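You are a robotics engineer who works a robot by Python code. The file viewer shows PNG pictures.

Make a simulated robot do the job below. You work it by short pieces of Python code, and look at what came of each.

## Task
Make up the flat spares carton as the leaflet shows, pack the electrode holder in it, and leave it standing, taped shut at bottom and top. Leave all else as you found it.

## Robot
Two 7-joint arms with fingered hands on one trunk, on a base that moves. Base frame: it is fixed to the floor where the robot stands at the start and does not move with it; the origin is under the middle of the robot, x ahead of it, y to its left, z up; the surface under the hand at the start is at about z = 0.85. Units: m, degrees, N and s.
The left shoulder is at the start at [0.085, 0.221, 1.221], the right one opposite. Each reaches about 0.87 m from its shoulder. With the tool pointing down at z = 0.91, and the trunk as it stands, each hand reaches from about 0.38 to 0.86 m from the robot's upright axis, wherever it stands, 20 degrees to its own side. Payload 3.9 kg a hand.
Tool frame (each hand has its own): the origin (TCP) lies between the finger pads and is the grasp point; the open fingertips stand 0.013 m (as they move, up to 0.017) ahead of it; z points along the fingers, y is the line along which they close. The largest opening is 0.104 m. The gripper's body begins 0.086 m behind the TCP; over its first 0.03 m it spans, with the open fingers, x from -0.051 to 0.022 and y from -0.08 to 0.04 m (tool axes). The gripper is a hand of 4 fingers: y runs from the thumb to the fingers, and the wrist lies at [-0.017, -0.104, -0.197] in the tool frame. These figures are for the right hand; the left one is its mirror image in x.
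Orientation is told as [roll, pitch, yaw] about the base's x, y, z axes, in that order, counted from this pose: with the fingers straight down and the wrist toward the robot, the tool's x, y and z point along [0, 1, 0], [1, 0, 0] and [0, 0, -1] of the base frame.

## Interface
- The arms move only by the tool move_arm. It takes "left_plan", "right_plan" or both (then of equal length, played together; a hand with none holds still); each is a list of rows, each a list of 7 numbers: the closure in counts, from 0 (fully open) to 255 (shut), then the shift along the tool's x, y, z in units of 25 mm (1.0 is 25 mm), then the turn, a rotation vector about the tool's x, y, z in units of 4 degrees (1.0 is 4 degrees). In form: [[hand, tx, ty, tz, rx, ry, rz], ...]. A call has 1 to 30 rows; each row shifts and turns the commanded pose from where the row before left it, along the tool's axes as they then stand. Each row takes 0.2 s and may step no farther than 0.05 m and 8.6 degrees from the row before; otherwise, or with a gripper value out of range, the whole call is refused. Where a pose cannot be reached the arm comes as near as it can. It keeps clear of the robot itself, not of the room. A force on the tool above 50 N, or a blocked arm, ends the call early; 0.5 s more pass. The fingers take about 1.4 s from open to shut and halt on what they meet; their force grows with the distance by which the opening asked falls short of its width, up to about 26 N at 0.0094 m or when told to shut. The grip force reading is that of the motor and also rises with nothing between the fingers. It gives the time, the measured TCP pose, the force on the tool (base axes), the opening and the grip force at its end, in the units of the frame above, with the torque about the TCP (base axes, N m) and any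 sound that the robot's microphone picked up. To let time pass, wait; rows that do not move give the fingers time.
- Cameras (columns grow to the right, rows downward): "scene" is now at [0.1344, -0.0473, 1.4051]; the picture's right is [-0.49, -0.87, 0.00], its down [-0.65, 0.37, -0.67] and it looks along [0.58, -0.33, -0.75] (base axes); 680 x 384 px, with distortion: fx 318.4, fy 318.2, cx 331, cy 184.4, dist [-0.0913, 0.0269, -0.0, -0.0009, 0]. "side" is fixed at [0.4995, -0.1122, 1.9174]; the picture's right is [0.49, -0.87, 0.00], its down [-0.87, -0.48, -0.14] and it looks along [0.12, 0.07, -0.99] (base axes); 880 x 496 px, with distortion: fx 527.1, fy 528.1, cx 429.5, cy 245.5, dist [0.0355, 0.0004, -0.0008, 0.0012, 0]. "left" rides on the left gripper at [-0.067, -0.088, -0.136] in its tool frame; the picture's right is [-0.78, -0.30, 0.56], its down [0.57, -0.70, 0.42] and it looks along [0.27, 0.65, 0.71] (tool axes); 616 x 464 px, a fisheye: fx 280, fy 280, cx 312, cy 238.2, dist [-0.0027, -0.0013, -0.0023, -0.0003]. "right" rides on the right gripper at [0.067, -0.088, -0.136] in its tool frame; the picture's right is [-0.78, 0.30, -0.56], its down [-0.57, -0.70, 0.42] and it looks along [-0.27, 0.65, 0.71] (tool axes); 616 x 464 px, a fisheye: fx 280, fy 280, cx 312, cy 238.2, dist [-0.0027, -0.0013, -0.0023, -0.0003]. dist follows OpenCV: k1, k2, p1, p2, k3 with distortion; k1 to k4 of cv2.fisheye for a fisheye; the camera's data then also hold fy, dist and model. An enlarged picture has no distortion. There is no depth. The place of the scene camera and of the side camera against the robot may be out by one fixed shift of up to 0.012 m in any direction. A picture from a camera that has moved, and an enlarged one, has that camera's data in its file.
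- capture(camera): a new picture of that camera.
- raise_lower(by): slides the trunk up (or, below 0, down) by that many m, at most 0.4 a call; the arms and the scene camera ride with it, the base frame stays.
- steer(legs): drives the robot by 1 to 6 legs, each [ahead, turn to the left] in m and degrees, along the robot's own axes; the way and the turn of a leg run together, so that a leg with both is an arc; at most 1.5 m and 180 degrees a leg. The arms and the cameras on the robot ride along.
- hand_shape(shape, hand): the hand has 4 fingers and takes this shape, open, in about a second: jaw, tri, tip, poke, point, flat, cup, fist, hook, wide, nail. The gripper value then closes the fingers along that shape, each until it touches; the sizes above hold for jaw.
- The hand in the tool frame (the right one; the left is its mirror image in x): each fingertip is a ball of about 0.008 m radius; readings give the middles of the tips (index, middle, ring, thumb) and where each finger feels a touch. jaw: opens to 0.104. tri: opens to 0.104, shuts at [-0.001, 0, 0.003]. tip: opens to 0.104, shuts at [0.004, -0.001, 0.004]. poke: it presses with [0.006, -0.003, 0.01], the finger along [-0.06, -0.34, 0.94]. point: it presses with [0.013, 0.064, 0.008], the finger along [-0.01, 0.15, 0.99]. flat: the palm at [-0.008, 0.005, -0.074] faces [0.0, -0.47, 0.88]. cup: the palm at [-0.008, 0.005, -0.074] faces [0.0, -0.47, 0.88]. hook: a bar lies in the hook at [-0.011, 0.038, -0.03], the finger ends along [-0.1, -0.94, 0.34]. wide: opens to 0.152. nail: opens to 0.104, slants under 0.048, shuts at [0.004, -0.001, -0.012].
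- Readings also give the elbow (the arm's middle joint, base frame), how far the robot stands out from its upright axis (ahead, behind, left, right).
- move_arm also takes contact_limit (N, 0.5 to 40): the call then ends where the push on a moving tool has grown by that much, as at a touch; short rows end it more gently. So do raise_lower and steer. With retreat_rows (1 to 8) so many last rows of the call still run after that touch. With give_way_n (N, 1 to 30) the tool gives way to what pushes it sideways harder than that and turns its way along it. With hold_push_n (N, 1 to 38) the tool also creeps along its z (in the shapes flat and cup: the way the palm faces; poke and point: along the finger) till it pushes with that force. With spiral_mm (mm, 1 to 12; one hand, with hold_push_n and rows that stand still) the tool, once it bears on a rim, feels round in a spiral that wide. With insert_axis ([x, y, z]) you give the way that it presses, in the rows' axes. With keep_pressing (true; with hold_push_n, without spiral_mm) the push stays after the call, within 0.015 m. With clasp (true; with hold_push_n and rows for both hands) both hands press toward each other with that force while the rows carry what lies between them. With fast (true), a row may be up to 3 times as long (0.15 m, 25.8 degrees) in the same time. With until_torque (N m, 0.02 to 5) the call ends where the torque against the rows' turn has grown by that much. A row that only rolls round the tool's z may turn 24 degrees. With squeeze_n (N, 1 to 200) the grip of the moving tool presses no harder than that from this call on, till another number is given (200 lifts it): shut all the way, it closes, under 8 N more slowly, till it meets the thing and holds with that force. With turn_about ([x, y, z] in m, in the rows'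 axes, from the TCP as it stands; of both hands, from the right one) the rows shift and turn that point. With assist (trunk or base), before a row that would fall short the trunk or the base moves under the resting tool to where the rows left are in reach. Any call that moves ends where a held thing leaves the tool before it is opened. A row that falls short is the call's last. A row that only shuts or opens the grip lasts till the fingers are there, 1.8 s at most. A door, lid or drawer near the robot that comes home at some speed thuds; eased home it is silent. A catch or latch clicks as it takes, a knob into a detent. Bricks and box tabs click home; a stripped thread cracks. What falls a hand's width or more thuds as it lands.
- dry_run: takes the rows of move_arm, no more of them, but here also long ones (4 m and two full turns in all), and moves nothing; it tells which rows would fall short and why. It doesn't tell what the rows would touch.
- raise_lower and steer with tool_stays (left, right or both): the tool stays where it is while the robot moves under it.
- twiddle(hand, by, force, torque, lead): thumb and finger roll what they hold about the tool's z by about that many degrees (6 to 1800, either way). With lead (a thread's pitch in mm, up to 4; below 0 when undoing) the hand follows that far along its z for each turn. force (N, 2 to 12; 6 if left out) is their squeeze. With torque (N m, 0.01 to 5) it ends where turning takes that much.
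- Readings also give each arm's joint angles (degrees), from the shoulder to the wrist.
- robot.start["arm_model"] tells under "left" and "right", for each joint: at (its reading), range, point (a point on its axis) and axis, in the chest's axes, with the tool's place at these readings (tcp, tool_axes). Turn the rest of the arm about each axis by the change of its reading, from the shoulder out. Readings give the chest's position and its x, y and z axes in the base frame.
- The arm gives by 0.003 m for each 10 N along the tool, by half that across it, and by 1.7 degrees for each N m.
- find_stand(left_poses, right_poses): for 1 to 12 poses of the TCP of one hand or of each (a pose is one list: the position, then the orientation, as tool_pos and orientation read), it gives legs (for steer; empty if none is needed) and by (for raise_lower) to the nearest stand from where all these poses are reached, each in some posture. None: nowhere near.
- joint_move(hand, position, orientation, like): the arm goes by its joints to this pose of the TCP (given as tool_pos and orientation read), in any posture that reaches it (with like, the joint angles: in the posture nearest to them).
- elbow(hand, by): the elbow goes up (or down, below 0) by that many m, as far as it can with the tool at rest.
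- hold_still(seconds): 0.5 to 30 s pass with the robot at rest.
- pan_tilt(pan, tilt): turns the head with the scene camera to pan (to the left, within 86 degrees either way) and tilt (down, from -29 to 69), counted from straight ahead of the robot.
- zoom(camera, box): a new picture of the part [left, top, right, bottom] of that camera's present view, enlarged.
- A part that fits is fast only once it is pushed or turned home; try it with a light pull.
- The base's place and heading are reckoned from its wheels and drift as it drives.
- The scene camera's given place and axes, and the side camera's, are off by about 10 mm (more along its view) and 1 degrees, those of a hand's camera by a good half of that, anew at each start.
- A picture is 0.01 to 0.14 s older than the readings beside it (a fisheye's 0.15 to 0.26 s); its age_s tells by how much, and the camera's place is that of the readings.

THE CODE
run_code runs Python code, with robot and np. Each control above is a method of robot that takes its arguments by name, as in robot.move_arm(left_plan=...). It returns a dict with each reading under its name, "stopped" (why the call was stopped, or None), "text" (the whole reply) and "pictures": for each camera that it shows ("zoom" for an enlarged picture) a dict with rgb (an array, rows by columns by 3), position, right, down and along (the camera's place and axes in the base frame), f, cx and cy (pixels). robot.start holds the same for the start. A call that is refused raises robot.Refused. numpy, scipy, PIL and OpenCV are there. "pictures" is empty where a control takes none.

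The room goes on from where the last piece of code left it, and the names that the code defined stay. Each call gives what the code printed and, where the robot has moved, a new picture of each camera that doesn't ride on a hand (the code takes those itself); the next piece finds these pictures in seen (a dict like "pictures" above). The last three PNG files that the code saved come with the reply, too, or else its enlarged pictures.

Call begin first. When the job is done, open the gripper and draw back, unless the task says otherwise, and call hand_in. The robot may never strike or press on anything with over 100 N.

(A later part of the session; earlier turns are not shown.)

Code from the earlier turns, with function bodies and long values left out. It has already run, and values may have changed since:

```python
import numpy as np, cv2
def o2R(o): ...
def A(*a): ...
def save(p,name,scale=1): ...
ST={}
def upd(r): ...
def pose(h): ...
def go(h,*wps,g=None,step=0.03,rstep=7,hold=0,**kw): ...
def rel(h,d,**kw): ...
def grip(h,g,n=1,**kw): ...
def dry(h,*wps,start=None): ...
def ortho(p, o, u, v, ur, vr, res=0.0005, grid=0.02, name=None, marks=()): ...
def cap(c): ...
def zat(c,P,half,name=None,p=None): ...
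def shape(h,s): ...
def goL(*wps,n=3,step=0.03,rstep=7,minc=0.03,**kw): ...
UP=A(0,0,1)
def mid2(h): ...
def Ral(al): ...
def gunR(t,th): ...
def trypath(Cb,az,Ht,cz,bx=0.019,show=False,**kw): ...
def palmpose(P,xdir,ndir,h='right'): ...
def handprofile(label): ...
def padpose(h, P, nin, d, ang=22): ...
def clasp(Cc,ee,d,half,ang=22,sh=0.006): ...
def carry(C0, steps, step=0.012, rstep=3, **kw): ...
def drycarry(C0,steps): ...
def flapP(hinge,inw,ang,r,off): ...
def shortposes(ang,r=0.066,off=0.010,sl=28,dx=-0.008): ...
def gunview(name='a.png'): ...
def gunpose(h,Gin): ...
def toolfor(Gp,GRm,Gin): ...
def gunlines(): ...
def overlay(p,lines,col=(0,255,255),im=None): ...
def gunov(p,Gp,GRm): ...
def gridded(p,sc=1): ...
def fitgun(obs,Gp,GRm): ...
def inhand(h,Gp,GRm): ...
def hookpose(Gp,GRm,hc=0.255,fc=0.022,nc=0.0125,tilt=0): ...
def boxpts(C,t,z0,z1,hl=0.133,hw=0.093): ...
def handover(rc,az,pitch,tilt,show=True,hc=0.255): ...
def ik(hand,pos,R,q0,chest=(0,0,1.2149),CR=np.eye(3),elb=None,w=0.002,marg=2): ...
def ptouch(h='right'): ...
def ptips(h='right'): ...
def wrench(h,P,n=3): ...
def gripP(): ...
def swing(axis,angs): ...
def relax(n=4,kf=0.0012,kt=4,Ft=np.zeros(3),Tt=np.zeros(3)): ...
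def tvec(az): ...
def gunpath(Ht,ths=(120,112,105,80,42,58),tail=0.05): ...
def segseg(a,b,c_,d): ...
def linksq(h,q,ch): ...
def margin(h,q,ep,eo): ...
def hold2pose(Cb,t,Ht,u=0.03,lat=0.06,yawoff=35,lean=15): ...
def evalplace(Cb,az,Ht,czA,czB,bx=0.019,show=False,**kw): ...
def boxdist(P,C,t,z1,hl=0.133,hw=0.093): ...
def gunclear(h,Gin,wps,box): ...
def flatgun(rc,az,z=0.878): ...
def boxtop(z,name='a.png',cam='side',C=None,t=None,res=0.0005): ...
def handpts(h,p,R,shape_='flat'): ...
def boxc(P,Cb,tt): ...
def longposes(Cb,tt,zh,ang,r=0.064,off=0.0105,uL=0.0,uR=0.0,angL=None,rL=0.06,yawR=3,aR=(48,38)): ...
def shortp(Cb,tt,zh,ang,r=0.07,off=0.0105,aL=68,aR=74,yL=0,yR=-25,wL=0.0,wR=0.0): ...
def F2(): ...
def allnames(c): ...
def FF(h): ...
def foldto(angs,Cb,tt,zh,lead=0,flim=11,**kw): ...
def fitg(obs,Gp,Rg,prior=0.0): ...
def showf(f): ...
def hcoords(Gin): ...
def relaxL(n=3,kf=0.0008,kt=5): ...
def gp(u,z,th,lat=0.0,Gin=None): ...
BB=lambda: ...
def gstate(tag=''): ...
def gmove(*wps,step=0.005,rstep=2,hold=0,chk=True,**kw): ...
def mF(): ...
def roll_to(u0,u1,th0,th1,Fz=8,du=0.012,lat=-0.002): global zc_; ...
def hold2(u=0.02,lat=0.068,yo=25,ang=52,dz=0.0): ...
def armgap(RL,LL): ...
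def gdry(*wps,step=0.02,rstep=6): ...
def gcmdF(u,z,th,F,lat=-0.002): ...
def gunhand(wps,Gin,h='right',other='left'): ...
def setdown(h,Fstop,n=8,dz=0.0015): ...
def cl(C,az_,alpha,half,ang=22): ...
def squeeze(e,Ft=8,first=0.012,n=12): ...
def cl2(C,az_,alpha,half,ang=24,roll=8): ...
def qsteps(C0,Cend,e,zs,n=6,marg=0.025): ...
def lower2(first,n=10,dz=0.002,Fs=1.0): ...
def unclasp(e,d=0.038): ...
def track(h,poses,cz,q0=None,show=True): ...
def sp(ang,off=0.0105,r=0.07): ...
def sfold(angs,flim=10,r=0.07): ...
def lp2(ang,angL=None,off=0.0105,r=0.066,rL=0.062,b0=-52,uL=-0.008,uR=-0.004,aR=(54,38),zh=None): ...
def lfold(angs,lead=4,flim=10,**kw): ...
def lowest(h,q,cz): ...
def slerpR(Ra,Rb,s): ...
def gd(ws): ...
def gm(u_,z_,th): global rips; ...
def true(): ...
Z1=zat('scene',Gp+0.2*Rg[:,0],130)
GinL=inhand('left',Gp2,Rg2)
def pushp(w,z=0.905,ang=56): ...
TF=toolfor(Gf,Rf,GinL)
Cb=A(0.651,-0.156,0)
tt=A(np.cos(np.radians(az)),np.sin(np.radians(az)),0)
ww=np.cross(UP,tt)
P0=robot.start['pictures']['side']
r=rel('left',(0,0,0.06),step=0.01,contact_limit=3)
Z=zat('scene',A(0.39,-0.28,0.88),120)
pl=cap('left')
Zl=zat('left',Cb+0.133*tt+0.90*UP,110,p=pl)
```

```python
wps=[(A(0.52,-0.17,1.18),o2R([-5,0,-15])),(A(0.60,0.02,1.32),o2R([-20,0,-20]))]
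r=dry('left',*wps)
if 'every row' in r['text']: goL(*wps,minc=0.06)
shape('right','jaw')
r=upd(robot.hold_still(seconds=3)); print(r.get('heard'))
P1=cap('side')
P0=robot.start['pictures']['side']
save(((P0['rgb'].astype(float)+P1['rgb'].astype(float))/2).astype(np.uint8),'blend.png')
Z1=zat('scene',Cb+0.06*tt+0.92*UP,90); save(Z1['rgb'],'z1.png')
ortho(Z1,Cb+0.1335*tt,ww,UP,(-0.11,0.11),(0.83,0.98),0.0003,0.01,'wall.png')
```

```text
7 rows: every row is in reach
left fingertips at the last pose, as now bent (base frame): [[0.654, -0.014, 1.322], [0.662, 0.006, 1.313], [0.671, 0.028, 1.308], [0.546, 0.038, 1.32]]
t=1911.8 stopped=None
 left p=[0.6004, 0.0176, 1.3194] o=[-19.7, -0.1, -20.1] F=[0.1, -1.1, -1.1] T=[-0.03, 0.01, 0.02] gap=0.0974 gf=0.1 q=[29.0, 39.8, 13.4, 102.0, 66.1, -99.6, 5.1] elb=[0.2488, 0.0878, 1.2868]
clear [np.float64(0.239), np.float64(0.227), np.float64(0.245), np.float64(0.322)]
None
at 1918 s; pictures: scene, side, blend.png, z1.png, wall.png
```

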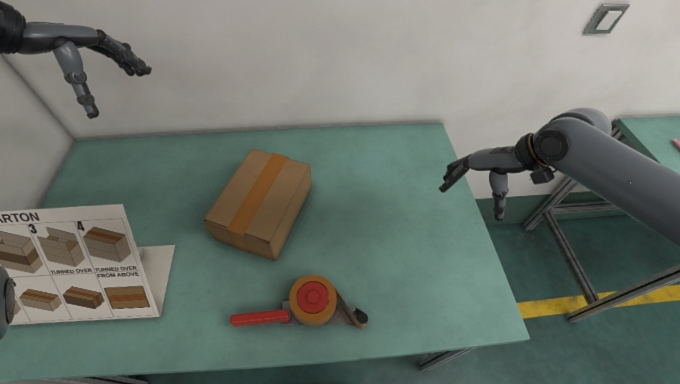

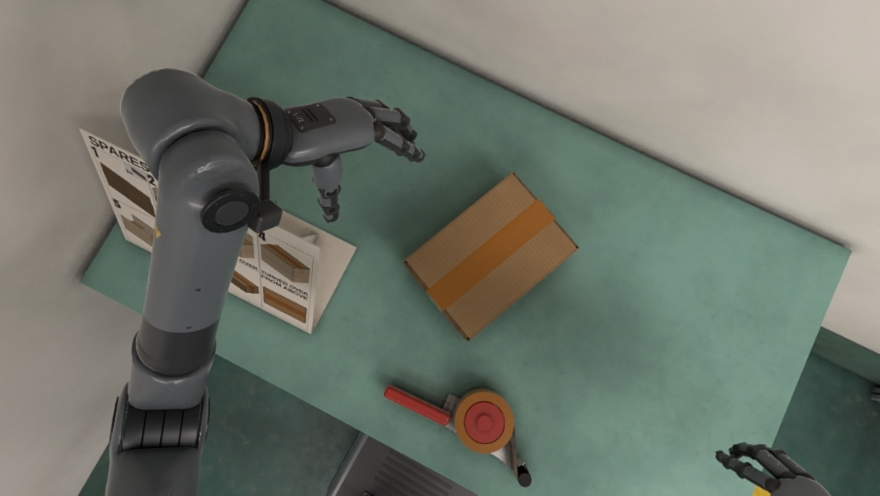

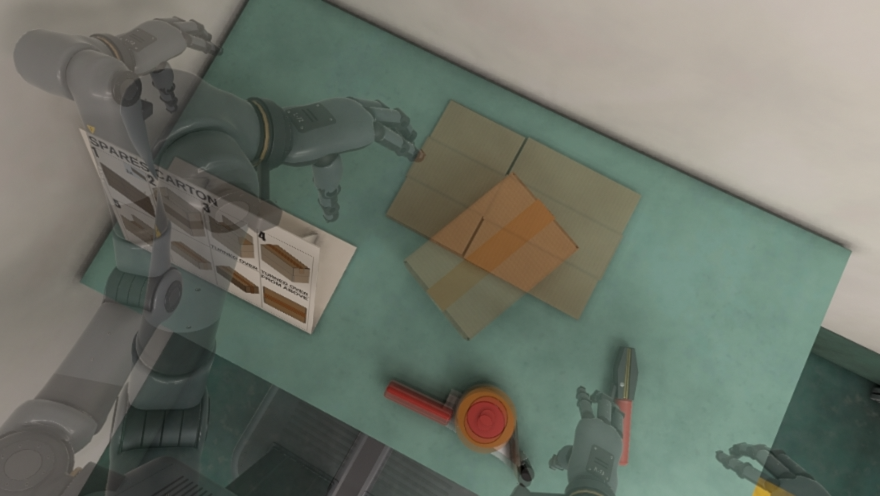

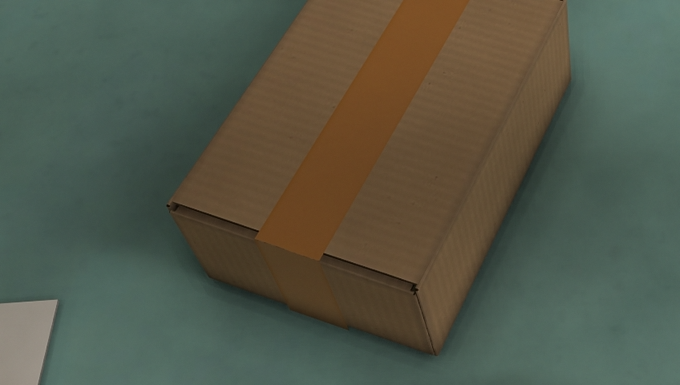

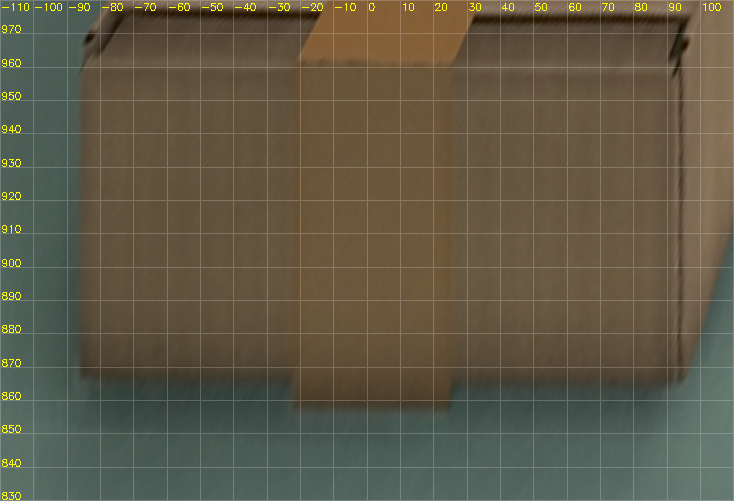

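Request:
hand_in()

```text
Handed in.
```

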